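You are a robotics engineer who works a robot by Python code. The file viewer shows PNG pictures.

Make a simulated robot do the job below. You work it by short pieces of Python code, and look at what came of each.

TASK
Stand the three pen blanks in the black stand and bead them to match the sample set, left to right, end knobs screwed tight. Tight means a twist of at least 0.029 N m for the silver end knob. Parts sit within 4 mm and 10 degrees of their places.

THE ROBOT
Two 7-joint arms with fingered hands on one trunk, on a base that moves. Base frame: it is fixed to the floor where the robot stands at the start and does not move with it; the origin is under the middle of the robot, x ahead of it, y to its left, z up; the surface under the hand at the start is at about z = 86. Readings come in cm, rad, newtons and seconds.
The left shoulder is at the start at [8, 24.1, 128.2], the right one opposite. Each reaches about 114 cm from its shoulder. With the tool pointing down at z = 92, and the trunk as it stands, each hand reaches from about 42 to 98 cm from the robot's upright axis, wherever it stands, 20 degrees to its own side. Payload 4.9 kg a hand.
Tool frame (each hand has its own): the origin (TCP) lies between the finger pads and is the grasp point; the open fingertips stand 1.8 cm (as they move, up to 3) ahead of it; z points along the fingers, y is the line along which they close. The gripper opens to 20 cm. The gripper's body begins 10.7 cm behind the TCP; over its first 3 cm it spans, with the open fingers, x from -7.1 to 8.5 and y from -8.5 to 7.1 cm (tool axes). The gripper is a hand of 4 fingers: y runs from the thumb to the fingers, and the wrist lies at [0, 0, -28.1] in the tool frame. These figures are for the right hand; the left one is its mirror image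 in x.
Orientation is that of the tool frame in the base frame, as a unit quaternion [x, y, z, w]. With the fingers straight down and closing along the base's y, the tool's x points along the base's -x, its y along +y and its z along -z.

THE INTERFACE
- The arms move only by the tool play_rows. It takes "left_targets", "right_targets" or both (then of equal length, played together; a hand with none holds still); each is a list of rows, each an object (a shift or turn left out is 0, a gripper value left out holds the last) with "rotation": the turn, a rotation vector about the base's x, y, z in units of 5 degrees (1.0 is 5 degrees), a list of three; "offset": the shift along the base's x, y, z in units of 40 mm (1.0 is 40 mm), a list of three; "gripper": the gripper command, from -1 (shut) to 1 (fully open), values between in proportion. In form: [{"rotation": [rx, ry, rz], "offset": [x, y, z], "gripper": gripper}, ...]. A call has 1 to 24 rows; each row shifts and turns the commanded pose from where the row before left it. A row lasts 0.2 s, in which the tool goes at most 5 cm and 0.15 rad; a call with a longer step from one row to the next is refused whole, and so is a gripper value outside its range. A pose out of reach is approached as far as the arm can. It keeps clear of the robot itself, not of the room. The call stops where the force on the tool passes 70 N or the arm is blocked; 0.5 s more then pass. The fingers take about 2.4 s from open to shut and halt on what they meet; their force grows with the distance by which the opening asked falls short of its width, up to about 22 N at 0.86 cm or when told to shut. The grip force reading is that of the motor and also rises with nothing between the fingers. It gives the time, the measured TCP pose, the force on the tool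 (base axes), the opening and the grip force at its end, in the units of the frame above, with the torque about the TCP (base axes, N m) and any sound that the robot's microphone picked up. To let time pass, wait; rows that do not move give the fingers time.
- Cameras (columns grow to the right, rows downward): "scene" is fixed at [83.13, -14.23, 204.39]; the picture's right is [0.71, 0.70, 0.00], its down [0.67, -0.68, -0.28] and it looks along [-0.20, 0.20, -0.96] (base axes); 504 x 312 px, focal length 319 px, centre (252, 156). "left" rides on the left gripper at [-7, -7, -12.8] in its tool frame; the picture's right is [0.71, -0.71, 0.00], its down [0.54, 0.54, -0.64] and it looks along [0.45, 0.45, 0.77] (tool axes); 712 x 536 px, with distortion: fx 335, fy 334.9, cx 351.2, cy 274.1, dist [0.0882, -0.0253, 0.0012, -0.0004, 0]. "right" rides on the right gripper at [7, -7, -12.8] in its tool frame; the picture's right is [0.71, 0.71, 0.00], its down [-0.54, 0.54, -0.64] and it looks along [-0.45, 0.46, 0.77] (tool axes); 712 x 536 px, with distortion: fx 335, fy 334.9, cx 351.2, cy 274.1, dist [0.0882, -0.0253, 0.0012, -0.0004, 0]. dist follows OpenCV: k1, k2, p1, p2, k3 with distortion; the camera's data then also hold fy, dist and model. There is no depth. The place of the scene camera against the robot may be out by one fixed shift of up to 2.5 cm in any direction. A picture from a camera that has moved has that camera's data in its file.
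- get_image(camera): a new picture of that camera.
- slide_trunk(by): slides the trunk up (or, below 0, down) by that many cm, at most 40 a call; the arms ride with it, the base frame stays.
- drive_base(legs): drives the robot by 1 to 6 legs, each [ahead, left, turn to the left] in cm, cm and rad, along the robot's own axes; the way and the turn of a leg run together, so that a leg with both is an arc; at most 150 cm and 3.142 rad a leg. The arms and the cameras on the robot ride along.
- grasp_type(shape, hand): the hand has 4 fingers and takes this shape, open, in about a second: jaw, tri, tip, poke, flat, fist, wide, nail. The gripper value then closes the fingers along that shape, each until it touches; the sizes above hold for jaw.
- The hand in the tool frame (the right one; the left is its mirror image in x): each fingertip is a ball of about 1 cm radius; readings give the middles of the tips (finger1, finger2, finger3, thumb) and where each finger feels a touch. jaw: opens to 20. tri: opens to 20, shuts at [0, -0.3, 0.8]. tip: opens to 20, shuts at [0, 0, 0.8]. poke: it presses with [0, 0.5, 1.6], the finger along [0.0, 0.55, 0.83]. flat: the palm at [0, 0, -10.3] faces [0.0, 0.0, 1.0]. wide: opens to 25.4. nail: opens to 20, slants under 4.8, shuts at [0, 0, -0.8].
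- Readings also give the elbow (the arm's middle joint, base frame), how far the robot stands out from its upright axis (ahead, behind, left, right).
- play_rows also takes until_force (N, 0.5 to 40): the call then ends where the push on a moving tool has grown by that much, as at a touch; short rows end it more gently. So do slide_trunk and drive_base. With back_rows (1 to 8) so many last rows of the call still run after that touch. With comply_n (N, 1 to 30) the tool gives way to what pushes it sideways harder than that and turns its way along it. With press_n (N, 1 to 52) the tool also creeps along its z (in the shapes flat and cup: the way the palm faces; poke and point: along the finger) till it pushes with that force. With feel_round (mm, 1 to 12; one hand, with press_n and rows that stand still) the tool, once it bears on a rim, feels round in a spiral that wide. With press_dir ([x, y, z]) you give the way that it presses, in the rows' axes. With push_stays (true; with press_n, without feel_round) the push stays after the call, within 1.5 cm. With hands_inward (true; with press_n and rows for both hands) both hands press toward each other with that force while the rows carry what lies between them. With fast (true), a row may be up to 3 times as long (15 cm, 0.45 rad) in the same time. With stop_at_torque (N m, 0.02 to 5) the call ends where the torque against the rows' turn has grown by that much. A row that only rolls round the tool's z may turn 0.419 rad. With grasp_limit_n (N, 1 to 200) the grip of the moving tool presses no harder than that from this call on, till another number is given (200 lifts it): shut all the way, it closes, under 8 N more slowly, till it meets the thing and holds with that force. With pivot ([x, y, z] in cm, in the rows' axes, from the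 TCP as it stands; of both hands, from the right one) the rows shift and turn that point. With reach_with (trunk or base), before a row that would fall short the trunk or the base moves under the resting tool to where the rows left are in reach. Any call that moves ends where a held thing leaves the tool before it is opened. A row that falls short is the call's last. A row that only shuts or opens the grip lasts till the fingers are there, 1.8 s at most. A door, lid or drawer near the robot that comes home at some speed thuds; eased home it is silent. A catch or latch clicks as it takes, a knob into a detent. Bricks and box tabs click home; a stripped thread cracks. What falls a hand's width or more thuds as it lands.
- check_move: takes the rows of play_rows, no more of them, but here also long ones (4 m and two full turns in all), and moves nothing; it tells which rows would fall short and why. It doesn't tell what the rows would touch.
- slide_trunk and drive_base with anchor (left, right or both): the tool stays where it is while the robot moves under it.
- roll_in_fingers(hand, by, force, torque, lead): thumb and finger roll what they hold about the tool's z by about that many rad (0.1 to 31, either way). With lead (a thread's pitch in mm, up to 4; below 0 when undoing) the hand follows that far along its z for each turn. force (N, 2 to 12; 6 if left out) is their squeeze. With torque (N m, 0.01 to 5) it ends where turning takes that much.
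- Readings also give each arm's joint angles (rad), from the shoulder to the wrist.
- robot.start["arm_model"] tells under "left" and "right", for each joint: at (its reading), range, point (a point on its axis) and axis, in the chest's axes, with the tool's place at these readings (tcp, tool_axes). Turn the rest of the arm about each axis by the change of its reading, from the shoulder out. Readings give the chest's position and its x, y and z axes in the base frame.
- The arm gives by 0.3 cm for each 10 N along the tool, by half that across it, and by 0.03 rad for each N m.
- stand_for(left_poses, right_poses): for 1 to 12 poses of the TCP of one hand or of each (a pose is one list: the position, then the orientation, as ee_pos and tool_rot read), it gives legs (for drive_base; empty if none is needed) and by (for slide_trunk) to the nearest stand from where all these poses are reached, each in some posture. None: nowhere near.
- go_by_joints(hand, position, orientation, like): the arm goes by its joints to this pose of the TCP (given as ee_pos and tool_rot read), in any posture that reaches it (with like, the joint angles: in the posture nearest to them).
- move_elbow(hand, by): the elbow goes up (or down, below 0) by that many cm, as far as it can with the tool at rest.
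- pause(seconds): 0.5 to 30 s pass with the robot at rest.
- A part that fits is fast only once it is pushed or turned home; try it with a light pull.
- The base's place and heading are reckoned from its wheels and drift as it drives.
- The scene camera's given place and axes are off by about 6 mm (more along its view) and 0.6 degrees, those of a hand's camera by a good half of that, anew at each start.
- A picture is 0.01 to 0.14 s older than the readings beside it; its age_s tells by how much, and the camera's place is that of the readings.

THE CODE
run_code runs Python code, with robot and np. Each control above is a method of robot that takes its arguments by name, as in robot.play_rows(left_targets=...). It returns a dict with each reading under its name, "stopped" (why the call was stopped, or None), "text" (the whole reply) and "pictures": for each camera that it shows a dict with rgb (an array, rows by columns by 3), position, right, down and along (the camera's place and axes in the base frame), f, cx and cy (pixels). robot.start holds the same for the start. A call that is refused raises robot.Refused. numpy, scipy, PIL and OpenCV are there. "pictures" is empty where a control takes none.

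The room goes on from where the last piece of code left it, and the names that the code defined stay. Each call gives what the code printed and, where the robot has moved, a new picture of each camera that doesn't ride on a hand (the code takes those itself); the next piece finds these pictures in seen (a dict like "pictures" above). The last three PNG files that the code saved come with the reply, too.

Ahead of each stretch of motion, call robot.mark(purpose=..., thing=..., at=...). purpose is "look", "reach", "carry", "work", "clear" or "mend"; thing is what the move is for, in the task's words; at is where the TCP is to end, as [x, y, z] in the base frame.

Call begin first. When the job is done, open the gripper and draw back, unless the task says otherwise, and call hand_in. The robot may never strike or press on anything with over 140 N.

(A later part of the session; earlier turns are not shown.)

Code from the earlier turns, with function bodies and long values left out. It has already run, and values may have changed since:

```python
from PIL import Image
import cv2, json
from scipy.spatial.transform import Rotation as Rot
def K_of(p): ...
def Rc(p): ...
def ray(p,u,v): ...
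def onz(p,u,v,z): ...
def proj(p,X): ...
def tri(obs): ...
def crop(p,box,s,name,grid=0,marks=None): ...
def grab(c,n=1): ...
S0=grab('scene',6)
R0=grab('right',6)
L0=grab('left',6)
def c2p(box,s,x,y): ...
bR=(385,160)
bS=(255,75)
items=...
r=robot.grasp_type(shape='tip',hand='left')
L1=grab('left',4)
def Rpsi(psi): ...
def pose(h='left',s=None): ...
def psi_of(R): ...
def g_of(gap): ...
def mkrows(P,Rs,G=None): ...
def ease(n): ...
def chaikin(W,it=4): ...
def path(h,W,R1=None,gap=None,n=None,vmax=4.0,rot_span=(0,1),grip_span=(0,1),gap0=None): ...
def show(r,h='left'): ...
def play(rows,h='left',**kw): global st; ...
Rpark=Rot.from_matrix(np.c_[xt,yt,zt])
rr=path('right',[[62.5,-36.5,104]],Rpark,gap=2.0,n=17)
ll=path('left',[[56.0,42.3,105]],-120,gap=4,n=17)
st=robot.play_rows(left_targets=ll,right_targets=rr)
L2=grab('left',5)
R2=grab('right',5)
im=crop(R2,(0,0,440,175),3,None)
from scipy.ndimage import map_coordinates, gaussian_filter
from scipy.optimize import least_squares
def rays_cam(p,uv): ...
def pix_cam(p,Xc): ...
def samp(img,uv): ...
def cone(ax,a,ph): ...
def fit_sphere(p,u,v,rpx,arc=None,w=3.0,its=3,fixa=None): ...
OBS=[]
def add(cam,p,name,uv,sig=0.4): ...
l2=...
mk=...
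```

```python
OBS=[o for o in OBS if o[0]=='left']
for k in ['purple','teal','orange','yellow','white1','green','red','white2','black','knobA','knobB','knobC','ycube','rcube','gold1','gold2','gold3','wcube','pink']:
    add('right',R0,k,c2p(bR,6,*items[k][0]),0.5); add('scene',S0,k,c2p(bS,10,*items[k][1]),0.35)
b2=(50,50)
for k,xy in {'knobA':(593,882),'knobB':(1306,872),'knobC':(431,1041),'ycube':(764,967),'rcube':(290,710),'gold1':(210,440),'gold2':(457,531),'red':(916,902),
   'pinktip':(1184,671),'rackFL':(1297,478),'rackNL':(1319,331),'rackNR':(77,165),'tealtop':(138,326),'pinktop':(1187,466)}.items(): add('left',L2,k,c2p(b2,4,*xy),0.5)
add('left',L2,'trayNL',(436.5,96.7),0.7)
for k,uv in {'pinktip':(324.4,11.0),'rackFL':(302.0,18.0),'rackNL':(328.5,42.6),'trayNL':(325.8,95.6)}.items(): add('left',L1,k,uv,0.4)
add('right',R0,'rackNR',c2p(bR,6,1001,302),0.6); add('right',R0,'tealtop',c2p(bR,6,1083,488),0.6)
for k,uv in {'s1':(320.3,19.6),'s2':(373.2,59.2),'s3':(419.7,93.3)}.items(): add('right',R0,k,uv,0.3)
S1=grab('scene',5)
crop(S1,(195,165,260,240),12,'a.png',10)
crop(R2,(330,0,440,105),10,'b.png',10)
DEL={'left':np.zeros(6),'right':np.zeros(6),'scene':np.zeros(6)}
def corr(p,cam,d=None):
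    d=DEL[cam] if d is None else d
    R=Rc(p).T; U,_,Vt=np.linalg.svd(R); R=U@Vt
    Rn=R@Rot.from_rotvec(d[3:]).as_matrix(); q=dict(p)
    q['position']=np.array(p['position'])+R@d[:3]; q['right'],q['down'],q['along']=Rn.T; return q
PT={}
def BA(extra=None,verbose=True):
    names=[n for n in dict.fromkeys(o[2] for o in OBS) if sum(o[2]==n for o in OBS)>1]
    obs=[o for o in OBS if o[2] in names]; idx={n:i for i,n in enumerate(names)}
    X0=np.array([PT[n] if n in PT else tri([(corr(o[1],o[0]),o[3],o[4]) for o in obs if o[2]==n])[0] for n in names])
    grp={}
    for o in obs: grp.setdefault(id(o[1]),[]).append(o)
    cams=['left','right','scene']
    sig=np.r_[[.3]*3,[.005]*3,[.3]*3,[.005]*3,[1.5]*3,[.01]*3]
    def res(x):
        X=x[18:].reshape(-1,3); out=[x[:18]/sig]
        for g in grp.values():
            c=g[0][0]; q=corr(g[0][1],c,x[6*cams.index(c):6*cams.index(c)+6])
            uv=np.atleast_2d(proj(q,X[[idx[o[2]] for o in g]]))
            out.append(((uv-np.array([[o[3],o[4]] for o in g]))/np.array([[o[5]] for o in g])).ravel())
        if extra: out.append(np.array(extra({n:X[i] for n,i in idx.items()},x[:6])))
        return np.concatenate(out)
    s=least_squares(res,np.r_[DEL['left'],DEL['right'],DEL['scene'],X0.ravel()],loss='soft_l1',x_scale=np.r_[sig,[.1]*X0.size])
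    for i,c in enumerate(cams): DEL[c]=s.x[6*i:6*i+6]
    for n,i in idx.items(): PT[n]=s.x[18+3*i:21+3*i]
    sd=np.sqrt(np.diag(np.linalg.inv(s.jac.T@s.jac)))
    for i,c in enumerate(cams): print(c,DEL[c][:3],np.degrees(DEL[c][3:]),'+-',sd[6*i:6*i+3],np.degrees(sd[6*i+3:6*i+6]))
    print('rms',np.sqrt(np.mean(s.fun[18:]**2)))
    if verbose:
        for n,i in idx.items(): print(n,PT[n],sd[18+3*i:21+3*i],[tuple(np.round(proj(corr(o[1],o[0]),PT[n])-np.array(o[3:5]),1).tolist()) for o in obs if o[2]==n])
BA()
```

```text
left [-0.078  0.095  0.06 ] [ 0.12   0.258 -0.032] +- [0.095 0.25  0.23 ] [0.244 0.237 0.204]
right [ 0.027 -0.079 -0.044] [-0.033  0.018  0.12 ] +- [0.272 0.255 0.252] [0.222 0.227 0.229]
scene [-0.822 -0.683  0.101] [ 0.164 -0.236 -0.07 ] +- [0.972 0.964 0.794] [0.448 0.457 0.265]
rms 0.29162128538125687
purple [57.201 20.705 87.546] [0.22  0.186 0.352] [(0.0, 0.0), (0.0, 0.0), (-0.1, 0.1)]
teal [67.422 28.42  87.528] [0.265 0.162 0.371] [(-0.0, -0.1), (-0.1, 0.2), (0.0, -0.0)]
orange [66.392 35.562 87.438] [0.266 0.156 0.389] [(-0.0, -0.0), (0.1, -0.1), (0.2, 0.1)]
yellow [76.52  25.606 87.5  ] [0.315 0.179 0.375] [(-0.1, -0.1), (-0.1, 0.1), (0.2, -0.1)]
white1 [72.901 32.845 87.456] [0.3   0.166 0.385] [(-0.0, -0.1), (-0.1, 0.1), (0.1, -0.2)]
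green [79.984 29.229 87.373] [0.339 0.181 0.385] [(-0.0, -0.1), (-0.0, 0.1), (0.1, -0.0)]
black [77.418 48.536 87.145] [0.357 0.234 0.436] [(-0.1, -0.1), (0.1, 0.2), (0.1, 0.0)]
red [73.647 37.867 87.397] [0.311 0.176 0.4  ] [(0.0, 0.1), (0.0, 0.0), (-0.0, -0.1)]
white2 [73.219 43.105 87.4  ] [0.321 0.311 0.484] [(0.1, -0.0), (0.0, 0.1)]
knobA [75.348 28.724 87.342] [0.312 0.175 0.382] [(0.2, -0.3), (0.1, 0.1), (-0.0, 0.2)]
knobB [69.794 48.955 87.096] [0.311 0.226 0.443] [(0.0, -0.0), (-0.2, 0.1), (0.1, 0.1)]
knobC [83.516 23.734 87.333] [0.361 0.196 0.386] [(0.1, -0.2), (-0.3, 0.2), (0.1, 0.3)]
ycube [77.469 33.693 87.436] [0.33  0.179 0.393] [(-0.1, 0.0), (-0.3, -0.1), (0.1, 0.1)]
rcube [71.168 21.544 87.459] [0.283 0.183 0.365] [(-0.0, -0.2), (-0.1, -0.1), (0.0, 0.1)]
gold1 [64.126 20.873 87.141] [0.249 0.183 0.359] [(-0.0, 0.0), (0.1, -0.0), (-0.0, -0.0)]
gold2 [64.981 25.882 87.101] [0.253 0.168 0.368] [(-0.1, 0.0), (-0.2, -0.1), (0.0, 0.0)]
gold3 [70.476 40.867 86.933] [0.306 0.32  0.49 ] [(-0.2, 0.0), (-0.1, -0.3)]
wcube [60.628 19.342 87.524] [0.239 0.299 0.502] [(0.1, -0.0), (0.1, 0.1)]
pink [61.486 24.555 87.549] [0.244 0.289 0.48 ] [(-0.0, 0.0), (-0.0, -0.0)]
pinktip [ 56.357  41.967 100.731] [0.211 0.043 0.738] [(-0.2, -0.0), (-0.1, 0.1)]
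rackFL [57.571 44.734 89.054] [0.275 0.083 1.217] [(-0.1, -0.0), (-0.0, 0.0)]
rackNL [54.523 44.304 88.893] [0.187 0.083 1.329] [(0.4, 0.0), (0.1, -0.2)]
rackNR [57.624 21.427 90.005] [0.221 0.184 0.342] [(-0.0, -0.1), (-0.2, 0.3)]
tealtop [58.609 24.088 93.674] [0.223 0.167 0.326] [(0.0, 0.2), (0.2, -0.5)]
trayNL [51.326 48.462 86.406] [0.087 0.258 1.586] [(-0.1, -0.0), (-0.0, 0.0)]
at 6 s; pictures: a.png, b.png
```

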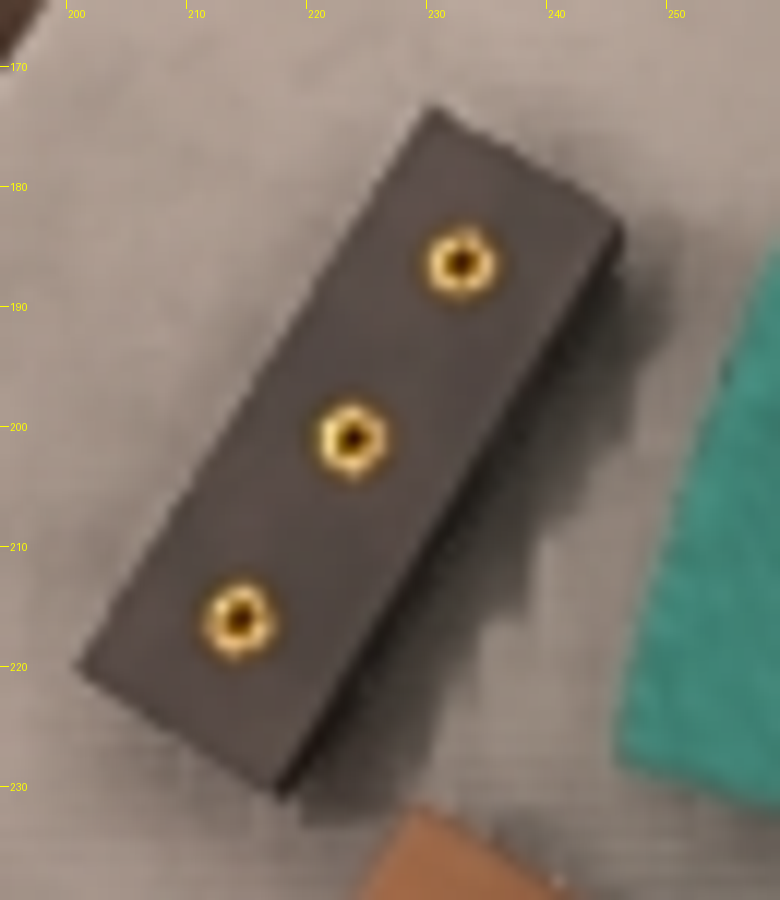

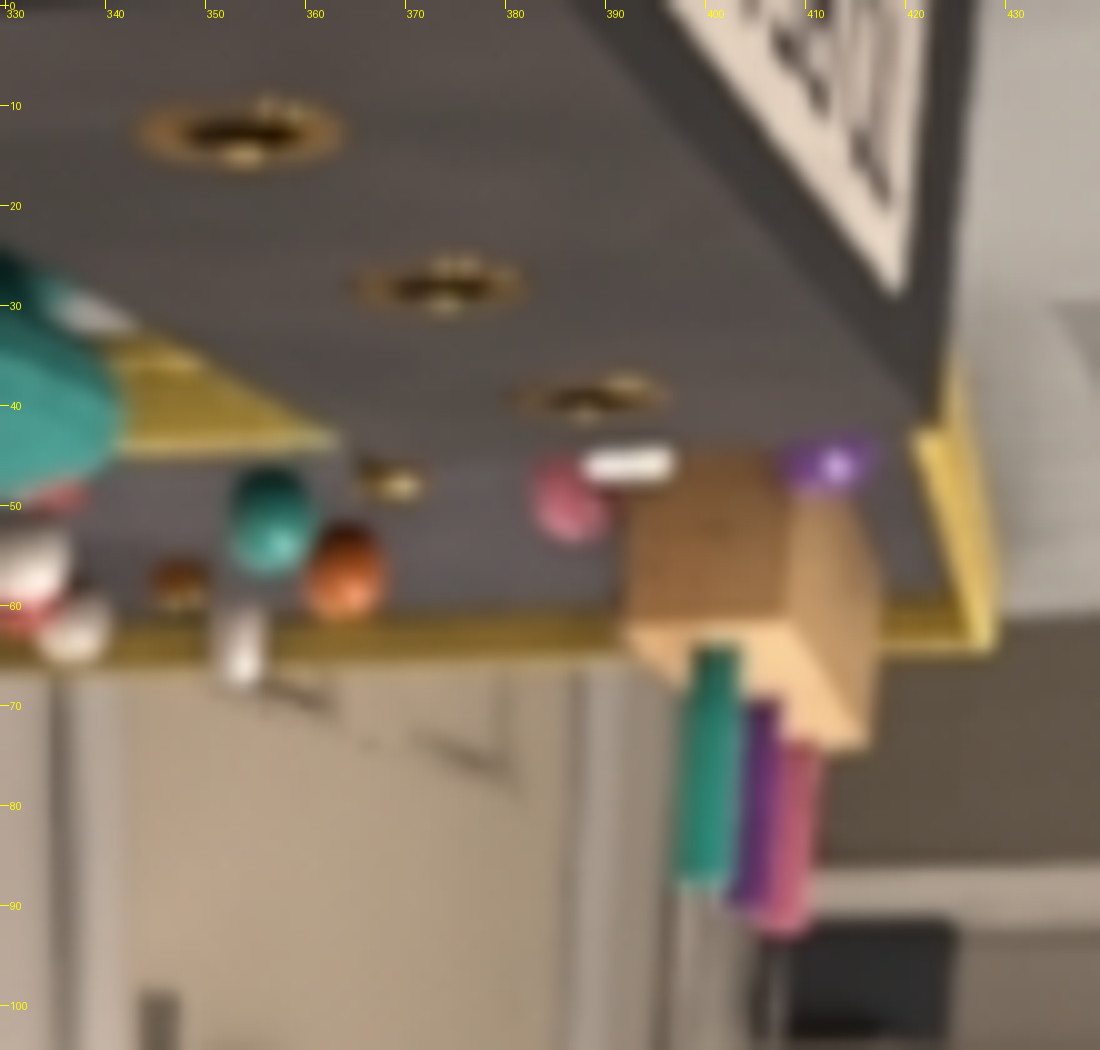

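```python
bb=(330,0)
for k,xy in {'s1':(241,134),'s2':(443,287),'s3':(590,399),'teal':(270,520),'orange':(345,571),'pink':(571,497),'rackNR':(791,620),'rackNL':(870,750),'tealtop':(704,886),'pinktop':(785,936)}.items(): add('right',R2,k,c2p(bb,10,*xy),0.6)
for k,xy in {'s1':(240,620),'s2':(352,439),'s3':(461,263)}.items(): add('scene',S1,k,c2p((195,165),12,*xy),0.2)
RB=['purple','teal','orange','yellow','white1','green','red','white2','pink']
def extra(P,d):
    o=[(P[k][2]-P['teal'][2])/0.03 for k in RB if k!='teal']
    o+=[(P['rackFL'][2]-P['rackNR'][2])/.02,(P['rackNL'][2]-P['rackNR'][2])/.02,(P['pinktop'][2]-P['tealtop'][2])/.03,(P['s1'][2]-P['s2'][2])/.02,(P['s3'][2]-P['s2'][2])/.02]
    return o
BA(extra)
q=corr(L2,'left')
print('purple top',onz(q,*c2p(b2,4,692,408),PT['pinktop'][2]))
for k,xy in {'a':(290,145),'b':(378,150),'c':(237,210),'d':(415,228)}.items(): print(onz(q,*c2p((320,130),12,*xy),PT['rackNL'][2]))
```

```text
left [-0.047  0.122  0.166] [0.034 0.252 0.112] +- [0.086 0.173 0.155] [0.198 0.186 0.135]
right [-0.276 -0.086 -0.156] [-0.039  0.062  0.116] +- [0.231 0.141 0.114] [0.145 0.18  0.086]
scene [-0.728 -0.409  0.052] [ 0.216 -0.225 -0.096] +- [0.868 0.862 0.412] [0.407 0.411 0.187]
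rms 0.38491541847106814
purple [57.323 20.705 87.305] [0.08  0.083 0.144] [(0.1, -0.0), (-0.2, 0.0), (-0.2, 0.1)]
teal [67.61  28.437 87.298] [0.092 0.068 0.145] [(0.1, -0.2), (-0.4, 0.1), (0.0, 0.1), (-0.1, 0.6)]
orange [66.551 35.617 87.292] [0.081 0.063 0.146] [(-0.0, -0.1), (0.1, 0.0), (0.2, 0.1), (-0.2, 0.6)]
yellow [76.734 25.601 87.303] [0.117 0.082 0.148] [(0.0, -0.1), (-0.2, -0.0), (0.2, -0.0)]
white1 [73.091 32.879 87.299] [0.101 0.075 0.147] [(-0.0, -0.1), (-0.1, 0.1), (0.1, -0.2)]
green [80.151 29.243 87.288] [0.124 0.091 0.149] [(-0.2, 0.1), (0.4, 0.2), (0.1, -0.1)]
black [77.616 48.6   87.053] [0.134 0.124 0.2  ] [(-0.1, -0.2), (0.1, 0.3), (0.2, -0.0)]
red [73.822 37.908 87.294] [0.102 0.087 0.148] [(0.1, 0.2), (0.1, -0.0), (-0.1, -0.0)]
white2 [73.395 43.134 87.298] [0.121 0.144 0.148] [(0.1, 0.0), (0.0, 0.1)]
knobA [75.545 28.738 87.178] [0.122 0.084 0.176] [(0.3, -0.4), (0.1, 0.2), (0.0, 0.2)]
knobB [69.969 49.031 86.997] [0.11  0.112 0.199] [(-0.0, 0.1), (-0.1, 0.1), (0.0, -0.0)]
knobC [83.741 23.716 87.173] [0.152 0.099 0.185] [(0.3, -0.3), (-0.3, 0.3), (0.1, 0.4)]
ycube [77.673 33.721 87.292] [0.125 0.092 0.178] [(-0.1, 0.0), (-0.3, -0.0), (0.1, 0.1)]
rcube [71.348 21.535 87.267] [0.111 0.08  0.162] [(0.0, -0.2), (-0.1, -0.0), (0.0, 0.2)]
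gold1 [64.275 20.873 86.933] [0.094 0.079 0.154] [(0.0, 0.0), (0.0, 0.0), (-0.0, -0.0)]
gold2 [65.137 25.903 86.91 ] [0.091 0.072 0.157] [(-0.1, 0.1), (-0.2, -0.1), (0.0, 0.0)]
gold3 [70.645 40.913 86.802] [0.123 0.277 0.316] [(-0.2, 0.0), (-0.1, -0.3)]
wcube [60.759 19.4   87.221] [0.103 0.228 0.349] [(0.1, -0.0), (0.0, 0.1)]
pink [61.641 24.62  87.306] [0.098 0.109 0.147] [(-0.1, 0.1), (0.0, -0.0), (0.4, -0.9)]
pinktip [ 56.212  41.974 101.117] [0.04  0.029 0.232] [(-0.2, -0.0), (-0.1, 0.1)]
rackFL [57.386 44.679 89.789] [0.047 0.038 0.139] [(-0.1, -0.1), (-0.1, 0.0)]
rackNL [54.39  44.242 89.79 ] [0.043 0.039 0.139] [(0.3, 0.2), (0.2, -0.1), (-0.0, -0.4)]
rackNR [57.736 21.431 89.789] [0.084 0.09  0.138] [(0.0, -0.3), (-0.3, 0.3), (-0.4, 0.5)]
tealtop [58.716 24.134 93.567] [0.094 0.084 0.138] [(-0.1, 0.4), (0.6, -0.2), (0.6, -0.3)]
pinktop [56.238 41.963 93.573] [0.069 0.047 0.141] [(0.0, -0.0), (-0.1, -0.7)]
trayNL [51.287 48.29  87.427] [0.05  0.075 0.311] [(0.2, 0.0), (0.0, -0.1)]
s1 [ 64.514 -15.789  90.284] [0.155 0.081 0.09 ] [(0.1, -0.0), (-0.1, -0.0), (0.0, 0.1)]
s2 [62.992 -9.743 90.283] [0.142 0.08  0.089] [(-0.0, -0.0), (-0.1, 0.1), (0.0, -0.0)]
s3 [61.473 -3.718 90.283] [0.13  0.082 0.09 ] [(-0.1, -0.0), (-0.0, -0.0), (0.0, -0.1)]
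purple top [57.56  33.059 93.573]
[55.816 41.598 89.79 ]
[55.694 42.192 89.79 ]
[56.332 41.345 89.79 ]
[56.135 42.575 89.79 ]
at 6 s; pictures: none, as the robot has not moved
```

```python
robot.mark(purpose='reach',thing='pink pen blank',at=[56.22,41.97,93.7])
play(path('left',[[56.22,41.97,96.5]],-141.6,gap=3.0,vmax=2.0))
L3=grab('left',4); print(L3['position'],st['left_fingertips'])
q=corr(L3,'left')
crop(L3,(200,120,520,380),4,'a.png',20,marks=proj(q,[PT['pinktip'],PT['pinktop'],PT['rackFL'],PT['rackNL'],PT['orange'],PT['white2'],PT['knobB']]))
crop(L3,(0,0,712,536),2,'b.png',50)
```

```text
t=7.4 left pos [56.06 41.89 96.55] psi -141.46 z [-0.002 -0.001 -1.   ] F [0.5, 0.2, 0.4] T [0.04, -0.02, 0.01] gap 2.86 gf 0.0 stopped=None
    ["left joints allow a turn about the tool's z of: [2.793, -3.142]"]
[ 46.24  42.93 109.42] [[-14.33, 0.0, -1.08], [-0.05, 2.49, 0.81], [14.65, 0.03, -1.3], [0.05, -2.49, 0.96]]
at 7 s; pictures: scene, a.png, b.png
```

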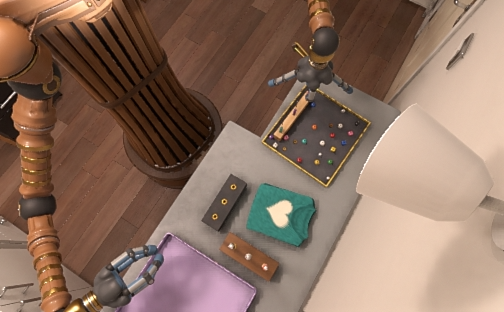

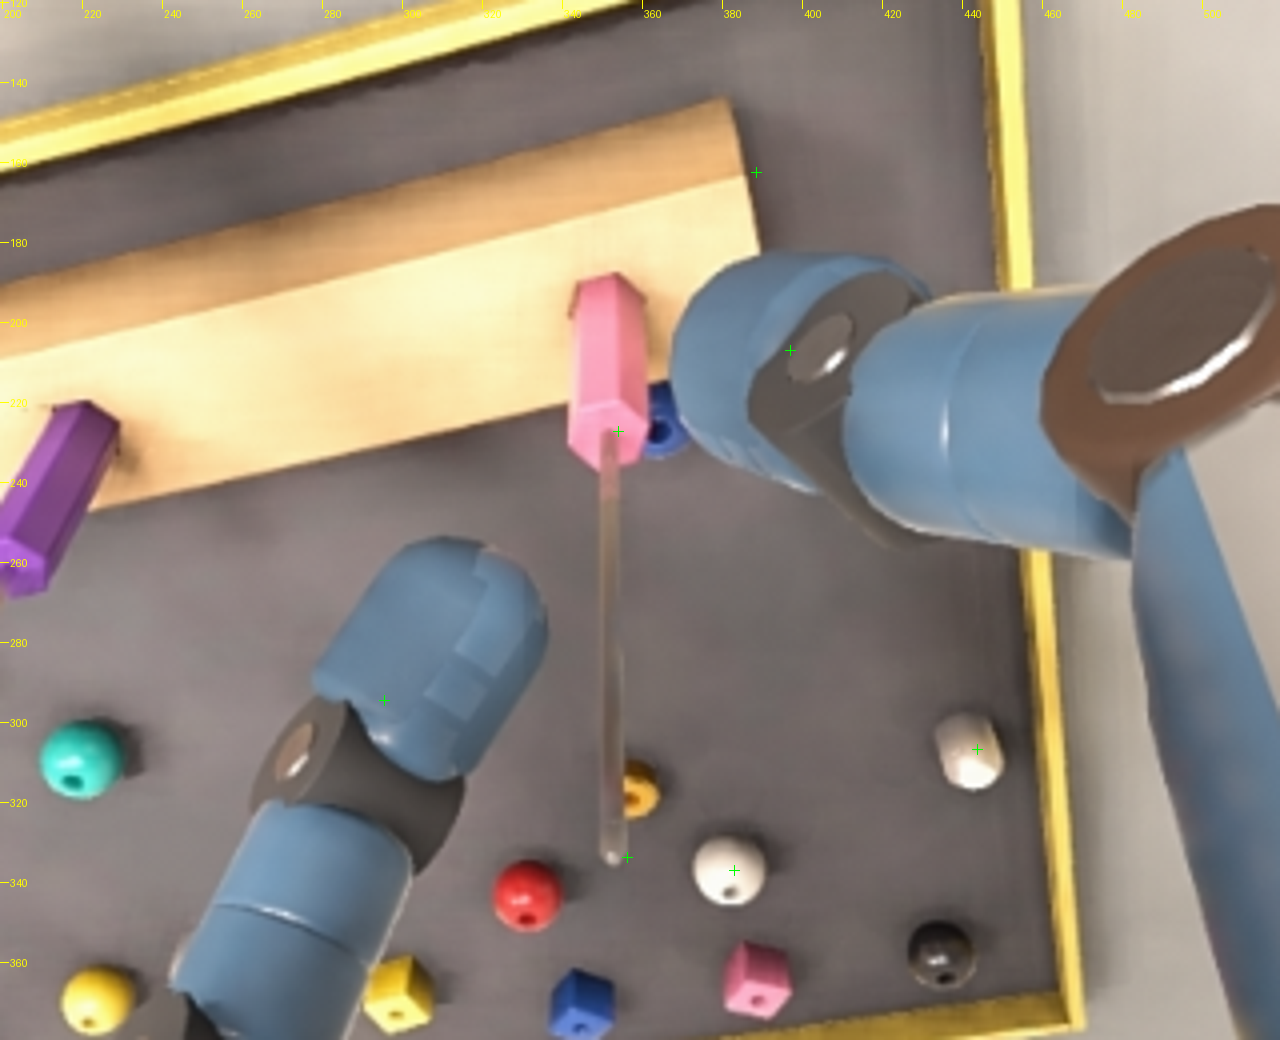

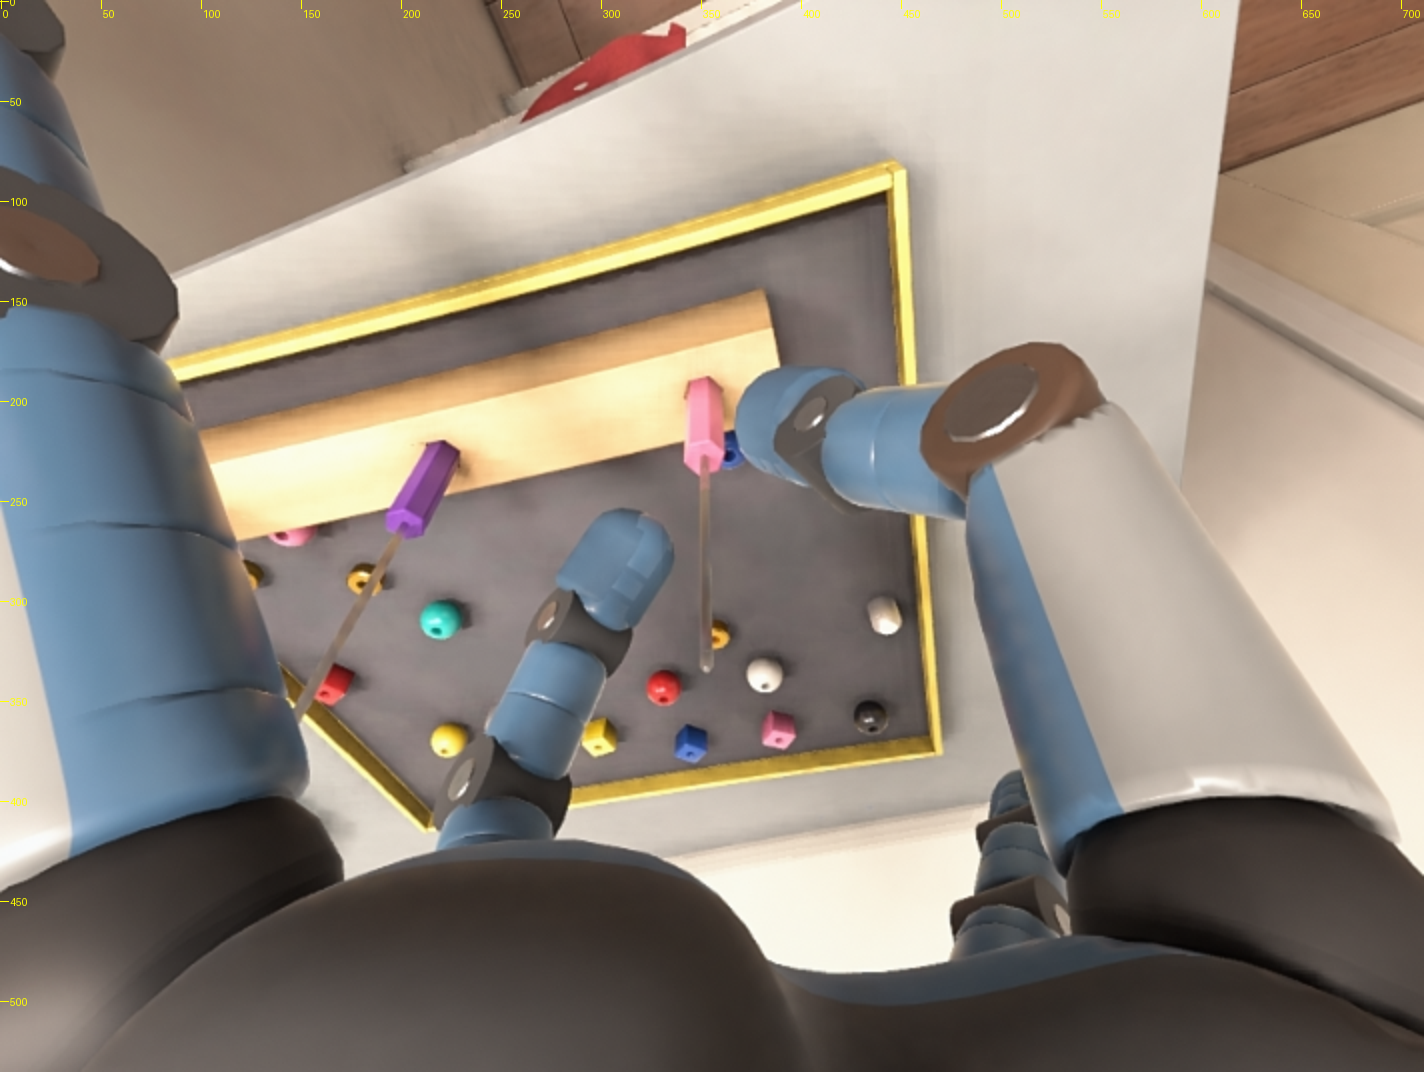

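```python
b3=(200,120)
for k,xy in {'pinktip':(612,855),'pinktop':(609,434),'rackNL':(745,177),'knobB':(969,751),'ycube':(398,994)}.items(): add('left',L3,k,c2p(b3,4,*xy),0.5)
for k,(xy,rp) in {'teal':((82,759),10),'red':((527,895),8.7),'white2':((729,870),8.7),'black':((940,955),8),'yellow':((98,1000),8.7)}.items():
    c,a,E,e=fit_sphere(L3,*c2p(b3,4,*xy),rp,w=2); print(k,c,c2p(b3,4,*xy),a,e); add('left',L3,k,c2p(b3,4,*xy),0.4)
add('left',L3,'trayNL',(452.5,85),0.8)
add('left',L3,'purpletop',(202.3,261),0.6); add('left',L2,'purpletop',c2p(b2,4,692,408),0.5)
PD={}
def corr2(p,cam): 
    q=corr(p,cam); d=PD.get(id(p))
    return q if d is None else corr(q,cam,d)
def BA(extra=None,verbose=True,sp=0.06,sr=0.002):
    names=[n for n in dict.fromkeys(o[2] for o in OBS) if sum(o[2]==n for o in OBS)>1]
    obs=[o for o in OBS if o[2] in names]; idx={n:i for i,n in enumerate(names)}
    X0=np.array([PT[n] if n in PT else tri([(corr(o[1],o[0]),o[3],o[4]) for o in obs if o[2]==n])[0] for n in names])
    grp={}
    for o in obs: grp.setdefault(id(o[1]),[]).append(o)
    G=list(grp.values()); cams=['left','right','scene']; ng=len(G)
    sig=np.r_[[.3]*3,[.005]*3,[.3]*3,[.005]*3,[1.5]*3,[.01]*3,np.concatenate([np.r_[[sp]*3,[sr]*3]*(0.01 if g[0][0]=='scene' else 1) for g in G])]; m=len(sig)
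    def res(x):
        X=x[m:].reshape(-1,3); out=[x[:m]/sig]
        for j,g in enumerate(G):
            c=g[0][0]; q=corr(g[0][1],c,x[6*cams.index(c):6*cams.index(c)+6]+x[18+6*j:24+6*j])
            uv=np.atleast_2d(proj(q,X[[idx[o[2]] for o in g]]))
            out.append(((uv-np.array([[o[3],o[4]] for o in g]))/np.array([[o[5]] for o in g])).ravel())
        if extra: out.append(np.array(extra({n:X[i] for n,i in idx.items()},x[:6])))
        return np.concatenate(out)
    s=least_squares(res,np.r_[DEL['left'],DEL['right'],DEL['scene'],np.zeros(6*ng),X0.ravel()],loss='soft_l1',x_scale=np.r_[sig,[.1]*X0.size],max_nfev=40)
    for i,c in enumerate(cams): DEL[c]=s.x[6*i:6*i+6]
    for j,g in enumerate(G):
        PD[id(g[0][1])]=s.x[18+6*j:24+6*j]
        if g[0][0]!='scene': print(' pic',g[0][0],g[0][1]['position'],Rc(g[0][1]).T@s.x[18+6*j:21+6*j],np.degrees(Rc(g[0][1]).T@s.x[21+6*j:24+6*j]))
    for n,i in idx.items(): PT[n]=s.x[m+3*i:m+3+3*i]
    sd=np.sqrt(np.diag(np.linalg.inv(s.jac.T@s.jac)))
    for i,c in enumerate(cams): print(c,DEL[c][:3],np.degrees(DEL[c][3:]),'+-',sd[6*i:6*i+3],np.degrees(sd[6*i+3:6*i+6]))
    print('rms',np.sqrt(np.mean(s.fun[m:]**2)))
    for n,i in idx.items():
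        if verbose is True or (verbose and n in verbose): print(n,PT[n],sd[m+3*i:m+3+3*i],[tuple(np.round(proj(corr2(o[1],o[0]),PT[n])-np.array(o[3:5]),1).tolist()) for o in obs if o[2]==n])
BA(extra,verbose=['pinktip','pinktop','purpletop','tealtop','rackNL','teal','s3'])
# fingertips as predicted
def tool_from_pic(p,s):
    return pose('left',s)
q=corr(L3,'left'); P_,R_=pose()
mk=[]
for t in [st['left_fingertips'][1],st['left_fingertips'][3]]:
    X=P_+R_.apply(t); Xc=Rc(q)@(X-q['position']); d=np.linalg.norm(Xc)
    mk+=list(pix_cam(q,cone(Xc/d,np.full(24,np.arcsin(1/d)),np.linspace(0,2*np.pi,24,endpoint=False)))); mk.append(pix_cam(q,Xc)[0])
mk+=list(proj(q,[P_+R_.apply([0,0,z]) for z in (-4,-2,0,.8,3,6)]))
crop(L3,(260,165,450,345),7,'a.png',20,marks=mk)
```

```text
teal [219.252 310.018] (220.0, 309.25) 0.023444147974557388 0.22288177836915585
red [331.425 343.315] (331.25, 343.25) 0.02464574901675796 0.249299645677997
white2 [381.869 337.055] (381.75, 337.0) 0.024956543557549678 0.14365111453936974
black [434.537 357.482] (434.5, 358.25) 0.02144202712060629 0.11659444110431652
yellow [223.471 370.317] (224.0, 369.5) 0.019829805781428848 0.17816733626710132
 pic left [ 46.23  39.74 118.35] [ 0.02  -0.061 -0.02 ] [ 0.024 -0.002 -0.054]
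 pic right [ 60.34 -15.29 132.68] [-0.006 -0.008  0.001] [ 0.038  0.002 -0.035]
 pic left [ 56.25  39.63 130.43] [-0.009  0.006 -0.002] [-0.034  0.019  0.016]
 pic right [ 61.26 -51.52  97.68] [0.006 0.003 0.003] [-0.018 -0.034  0.001]
 pic left [ 46.24  42.93 109.42] [-0.004  0.057  0.019] [-0.032 -0.011  0.056]
left [-0.019  0.017  0.153] [-0.072  0.29   0.045] +- [0.079 0.161 0.163] [0.164 0.179 0.15 ]
right [-0.235 -0.159 -0.069] [-0.069  0.104  0.073] +- [0.251 0.209 0.196] [0.16  0.189 0.137]
scene [-0.759 -0.414  0.249] [ 0.231 -0.213 -0.127] +- [0.875 0.868 0.519] [0.41  0.414 0.19 ]
rms 0.3879333788511429
teal [67.552 28.436 87.31 ] [0.119 0.098 0.209] [(0.1, -0.3), (-0.3, 0.0), (0.0, 0.0), (0.0, 0.6), (-0.0, 0.1)]
pinktip [ 56.201  41.931 101.003] [0.062 0.063 0.21 ] [(-0.3, -0.1), (-0.1, 0.1), (0.0, 0.0)]
rackNL [54.363 44.181 89.794] [0.078 0.072 0.208] [(0.0, 0.3), (0.3, -0.2), (-0.0, -0.3), (0.2, -0.2)]
tealtop [58.671 24.132 93.555] [0.111 0.113 0.203] [(-0.1, 0.4), (0.6, -0.3), (0.6, -0.2)]
pinktop [56.195 41.925 93.561] [0.091 0.068 0.205] [(0.0, 0.0), (-0.1, -0.7), (-0.0, -0.0)]
s3 [61.443 -3.676 90.276] [0.145 0.174 0.154] [(-0.1, -0.0), (-0.1, 0.0), (0.0, -0.1)]
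purpletop [57.458 33.056 93.654] [0.116 0.1   0.256] [(0.2, 0.2), (-0.1, -0.2)]
at 7 s; pictures: a.png
```

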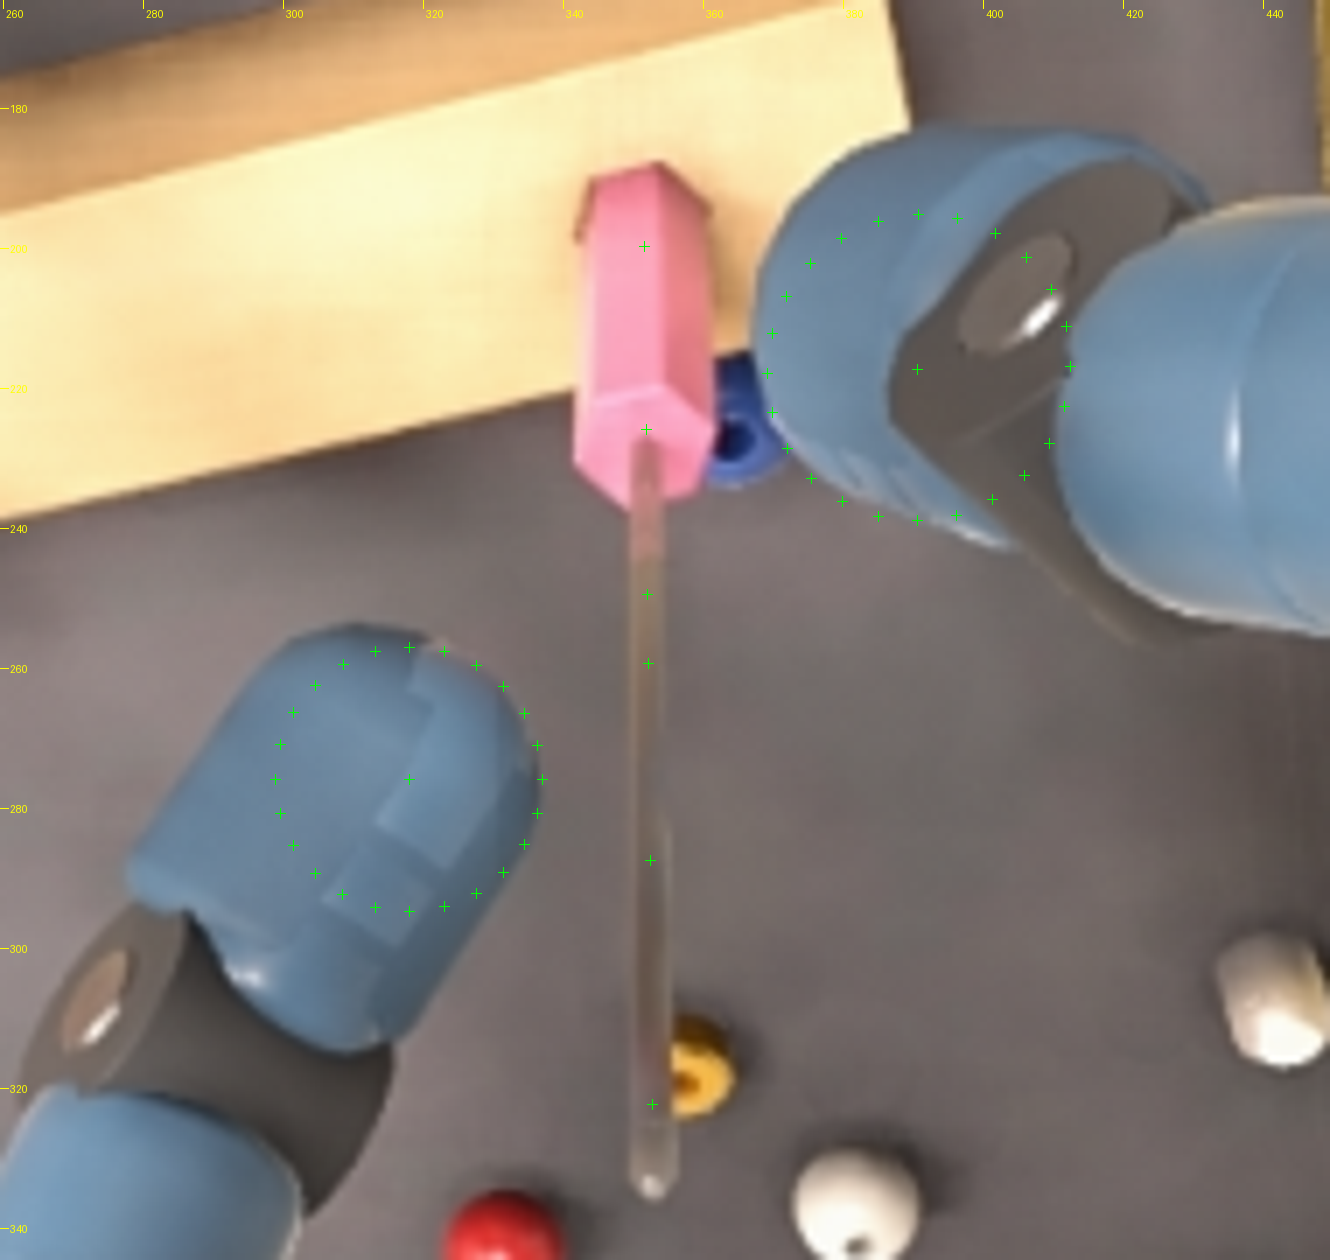

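```python
def rel(d,n=None,yaw=0,gap=None,vmax=2.0,h='left',**kw):
    p,R=pose(h)
    return path(h,[p+np.array(d,float)],(Rot.from_euler('z',yaw,degrees=True)*R) if yaw else None,gap=gap,n=n,vmax=vmax,**kw)
def grip(g,n=1): return [{'gripper':float(g)} for i in range(n)]
play(rel([0.13,0.0,-3.35],n=4,gap=2.0))
L4=grab('left',3); print(st['left_fingertips'])
play(grip(-1,1),grasp_limit_n=10)
print(st['left_fingertips'])
L5=grab('left',3)
a=crop(L4,(270,170,440,430),4,None,20);b=crop(L5,(270,170,440,430),4,None,20)
def side(ims,name):
    W=sum(i.width for i in ims);H=max(i.height for i in ims);o=Image.new('RGB',(W,H));x=0
    for i in ims: o.paste(i,(x,0));x+=i.width
    o.save(name)
side([a,b],'a.png')
```

```text
t=8.7 left pos [56.2  41.97 93.03] psi -141.46 z [-0.002 -0.001 -1.   ] F [0.0, -0.3, 0.6] T [0.01, 0.0, -0.01] gap 2.39 gf 13.3 stopped=None
    ["left joints allow a turn about the tool's z of: [2.793, -3.316]"]
[[-13.93, 0.0, -0.69], [0.04, 1.31, 0.4], [14.16, 0.02, -0.89], [0.03, -1.62, 0.48]]
t=9.4 left pos [56.21 41.98 93.04] psi -141.46 z [-0.002 -0.001 -1.   ] F [0.1, -0.7, -0.3] T [0.03, -0.01, -0.03] gap 2.01 gf 10.3 stopped=None
    ['left_mean force: [-0.19, 0.11, 0.26]', 'left_touch: [-, [0.02, 0.39, 0.45], -, [-0.01, -0.6, 0.53]]', 'right_mean force: [-0.01, -0.33, 0.08]', "left joints allow a turn about the tool's z of: [2.793, -3.316]"]
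[[-12.96, -0.03, -0.02], [0.03, 1.14, 0.44], [12.74, -0.03, 0.14], [0.0, -1.44, 0.46]]
at 9 s; pictures: scene, a.png
```

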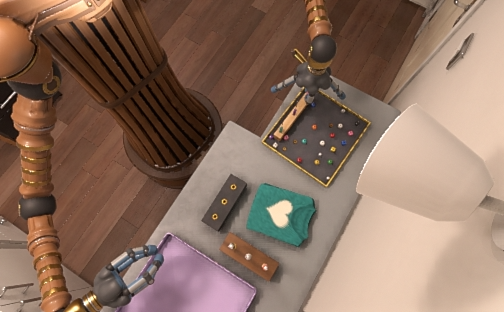

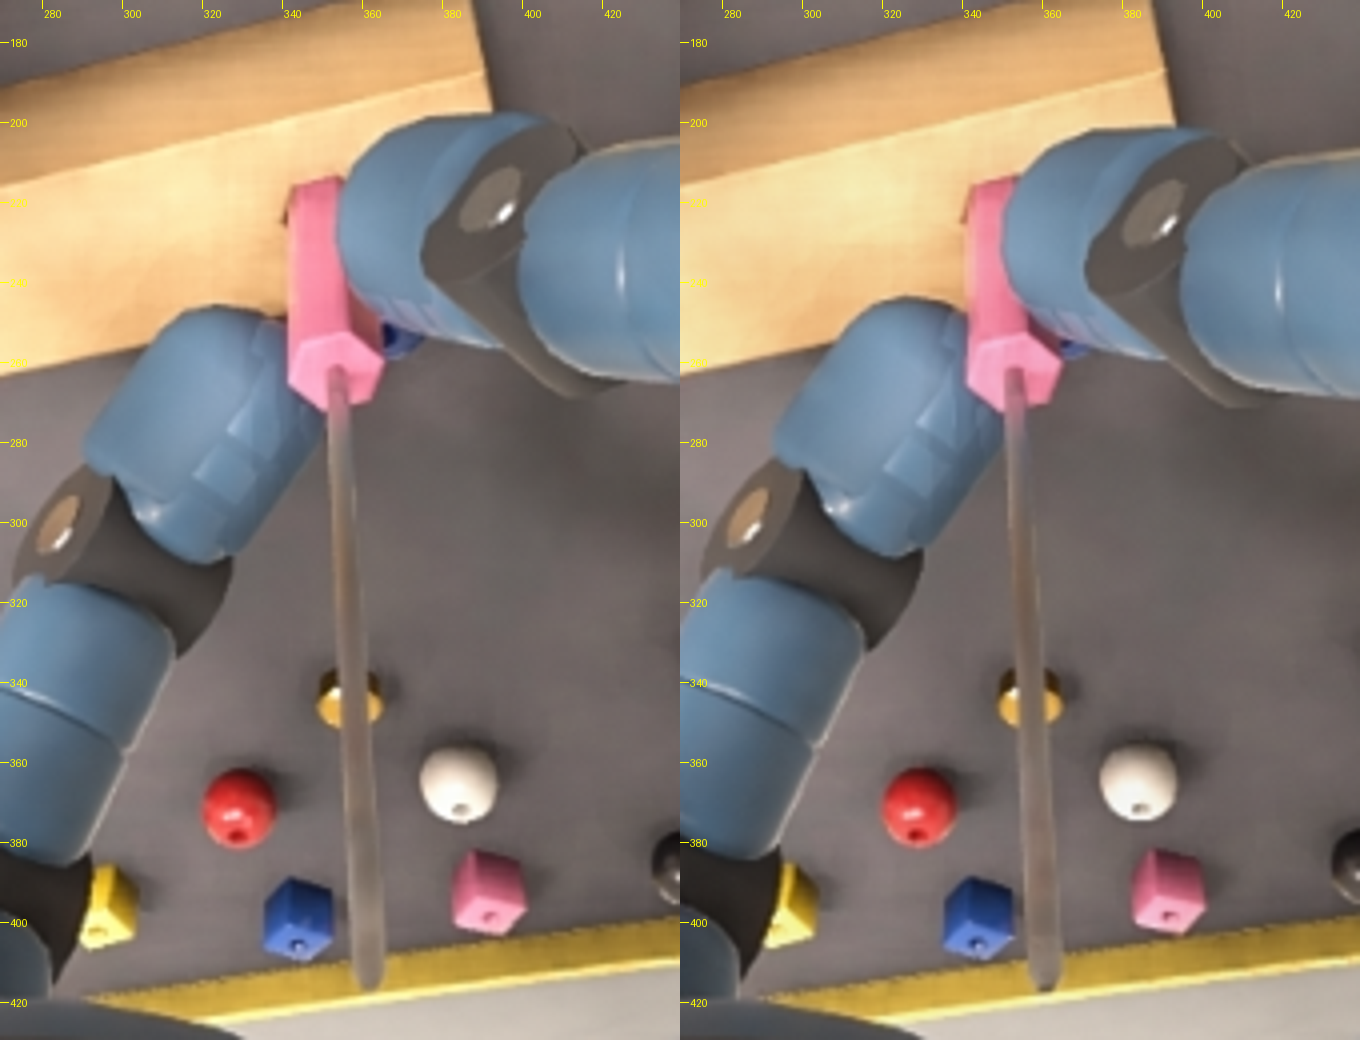

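```python
robot.mark(purpose='carry',thing='pink pen blank',at=[61.45,-3.7,94.0])
play(rel([0,0,5.0],n=6))
print(st['left_fingertips'])
L6=grab('left',3); R3=grab('right',4)
a=crop(L6,(270,130,440,430),4,None,20); b=crop(R3,(370,30,450,180),8,None,10)
side([a,b],'a.png')
```

```text
t=11.1 left pos [56.26 41.87 98.28] psi -141.46 z [-0.002 -0.001 -1.   ] F [0.0, 0.3, -0.3] T [0.0, -0.03, 0.0] gap 1.84 gf 9.8 stopped=None
    ['left_touch: [-, [0.08, 0.44, 0.43], -, [-0.04, -0.56, 0.5]]', "left joints allow a turn about the tool's z of: [2.793, -3.142]"]
[[-12.82, -0.01, 0.08], [0.03, 1.14, 0.44], [11.47, -0.11, 0.55], [0.06, -1.37, 0.64]]
at 11 s; pictures: scene, a.png
```

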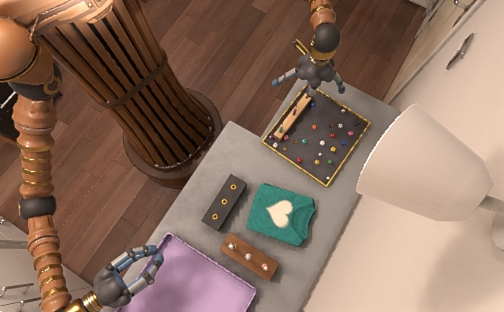

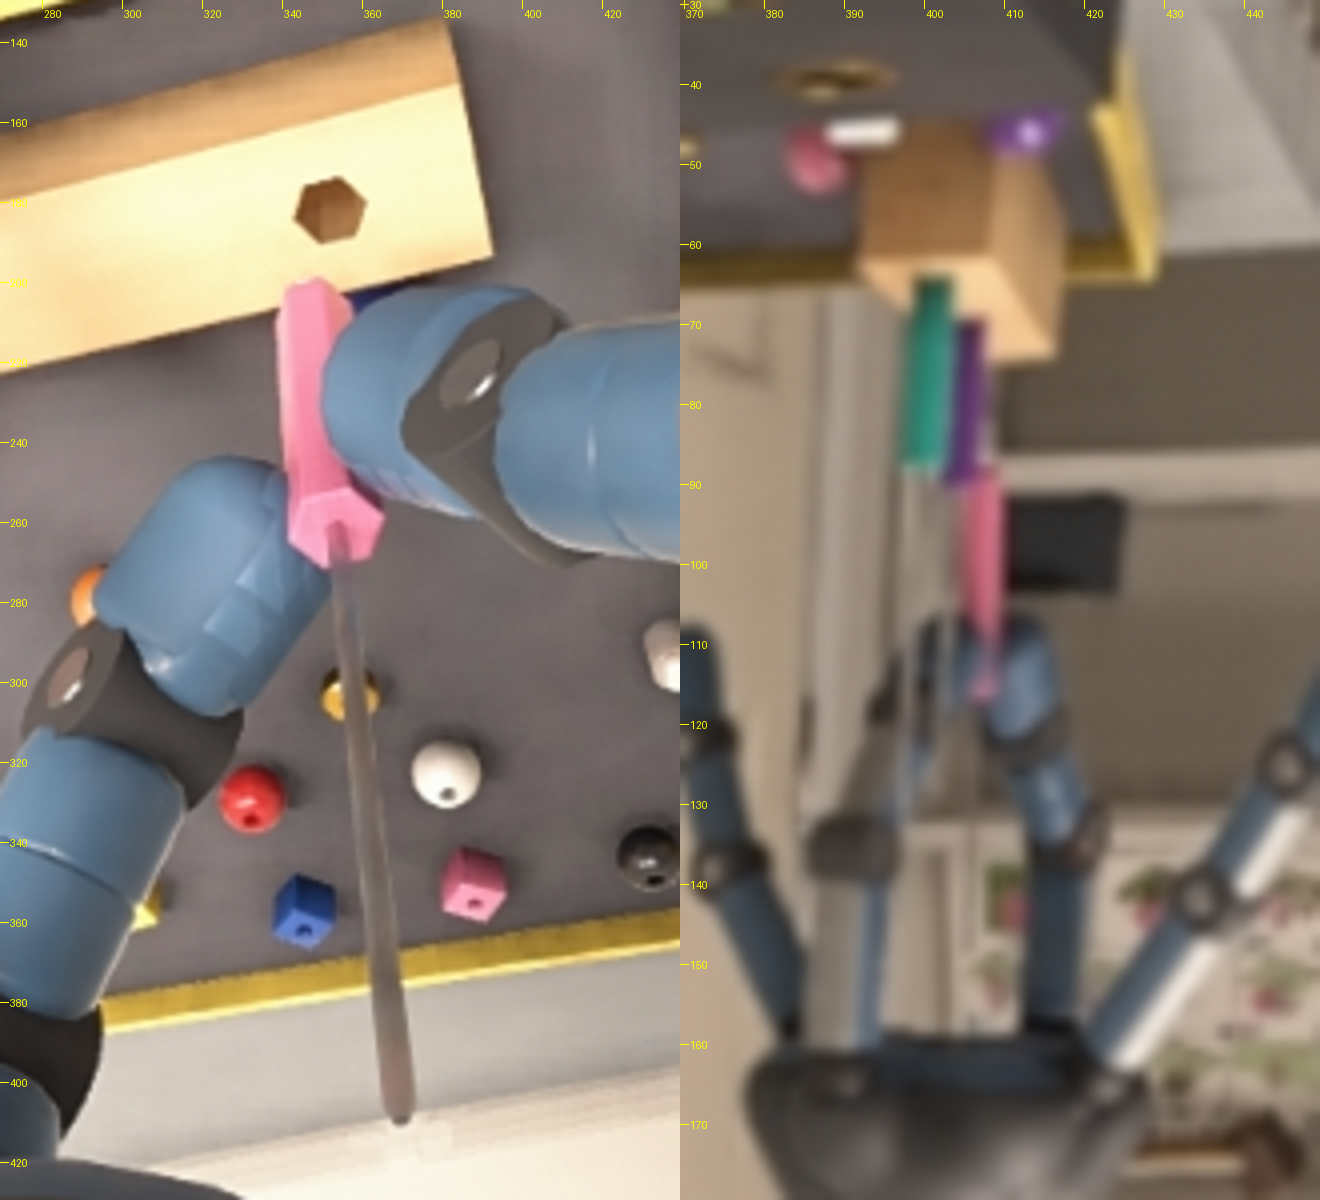

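```python
# given mount of the left camera in the tool frame
def mount_est(pairs):
    Ps=[];Rs=[]
    for p,s in pairs:
        P_,R_=pose('left',s); Ps.append(R_.inv().apply(np.array(p['position'])-P_)); Rs.append(R_.inv()*Rot.from_matrix(Rc(p).T))
    return np.mean(Ps,0),Rot.concatenate(Rs).mean()
MP,MR=mount_est([(L6,st),(L0,robot.start),(L1,r)]); print(MP,MR.as_matrix().T)
def toolcam(p):
    q=dict(p); q['position']=MP; q['right'],q['down'],q['along']=MR.as_matrix().T; return corr(q,'left')
def toolpose(p):
    R=Rot.from_matrix(Rc(p).T)*MR.inv(); return np.array(p['position'])-R.apply(MP),R
def blank_in_hand(p,top,tip,ztop=-0.52,Lr=7.40):
    q=toolcam(p); A=onz(q,*top,ztop); rr=ray(q,*tip); o=q['position']
    b=rr@(o-A); c=(o-A)@(o-A)-Lr**2; t=-b+np.sqrt(b*b-c); B=o+rr*t
    ax=(A-B)/Lr; return A,ax
for nm,p,top,tip in [('L5',L5,(353.2,262.3),(361,414)),('L6',L6,(353.2,261),(369.4,407.5))]:
    A,ax=blank_in_hand(p,top,tip); print(nm,A,ax,np.degrees(ax[:2]))
q=toolcam(L6)
def hexpts(A,ax,s,yaw=0,af=0.95):
    e1=np.cross([0,1.,0],ax);e1/=np.linalg.norm(e1);e2=np.cross(ax,e1); a=np.radians(np.arange(0,360,60)+yaw)
    return A+ax*s+af/3**.5*(np.cos(a)[:,None]*e1+np.sin(a)[:,None]*e2)
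a=crop(L6,(325,185,385,285),12,'a.png',10,marks=proj(q,np.r_[hexpts(A,ax,0),hexpts(A,ax,6.0)]))
qq=corr(R3,'right'); print([onz(qq,407.3,v,0)*0+ (lambda rr: qq['position']+rr*(41.9-qq['position'][1])/rr[1])(ray(qq,407.3,v)) for v in (87.7,117)])
```

```text
[ -6.983  -7.024 -12.965] [[ 0.709 -0.706  0.   ]
 [ 0.541  0.543 -0.643]
 [ 0.453  0.455  0.766]]
L5 [ 0.016 -0.211 -0.52 ] [-0.624 -0.554  0.551] [-35.779 -31.728]
L6 [-0.038 -0.265 -0.52 ] [-0.685 -0.532  0.498] [-39.253 -30.481]
[array([56.418, 41.9  , 92.645]), array([55.912, 41.9  , 98.774])]
at 11 s; pictures: a.png
```

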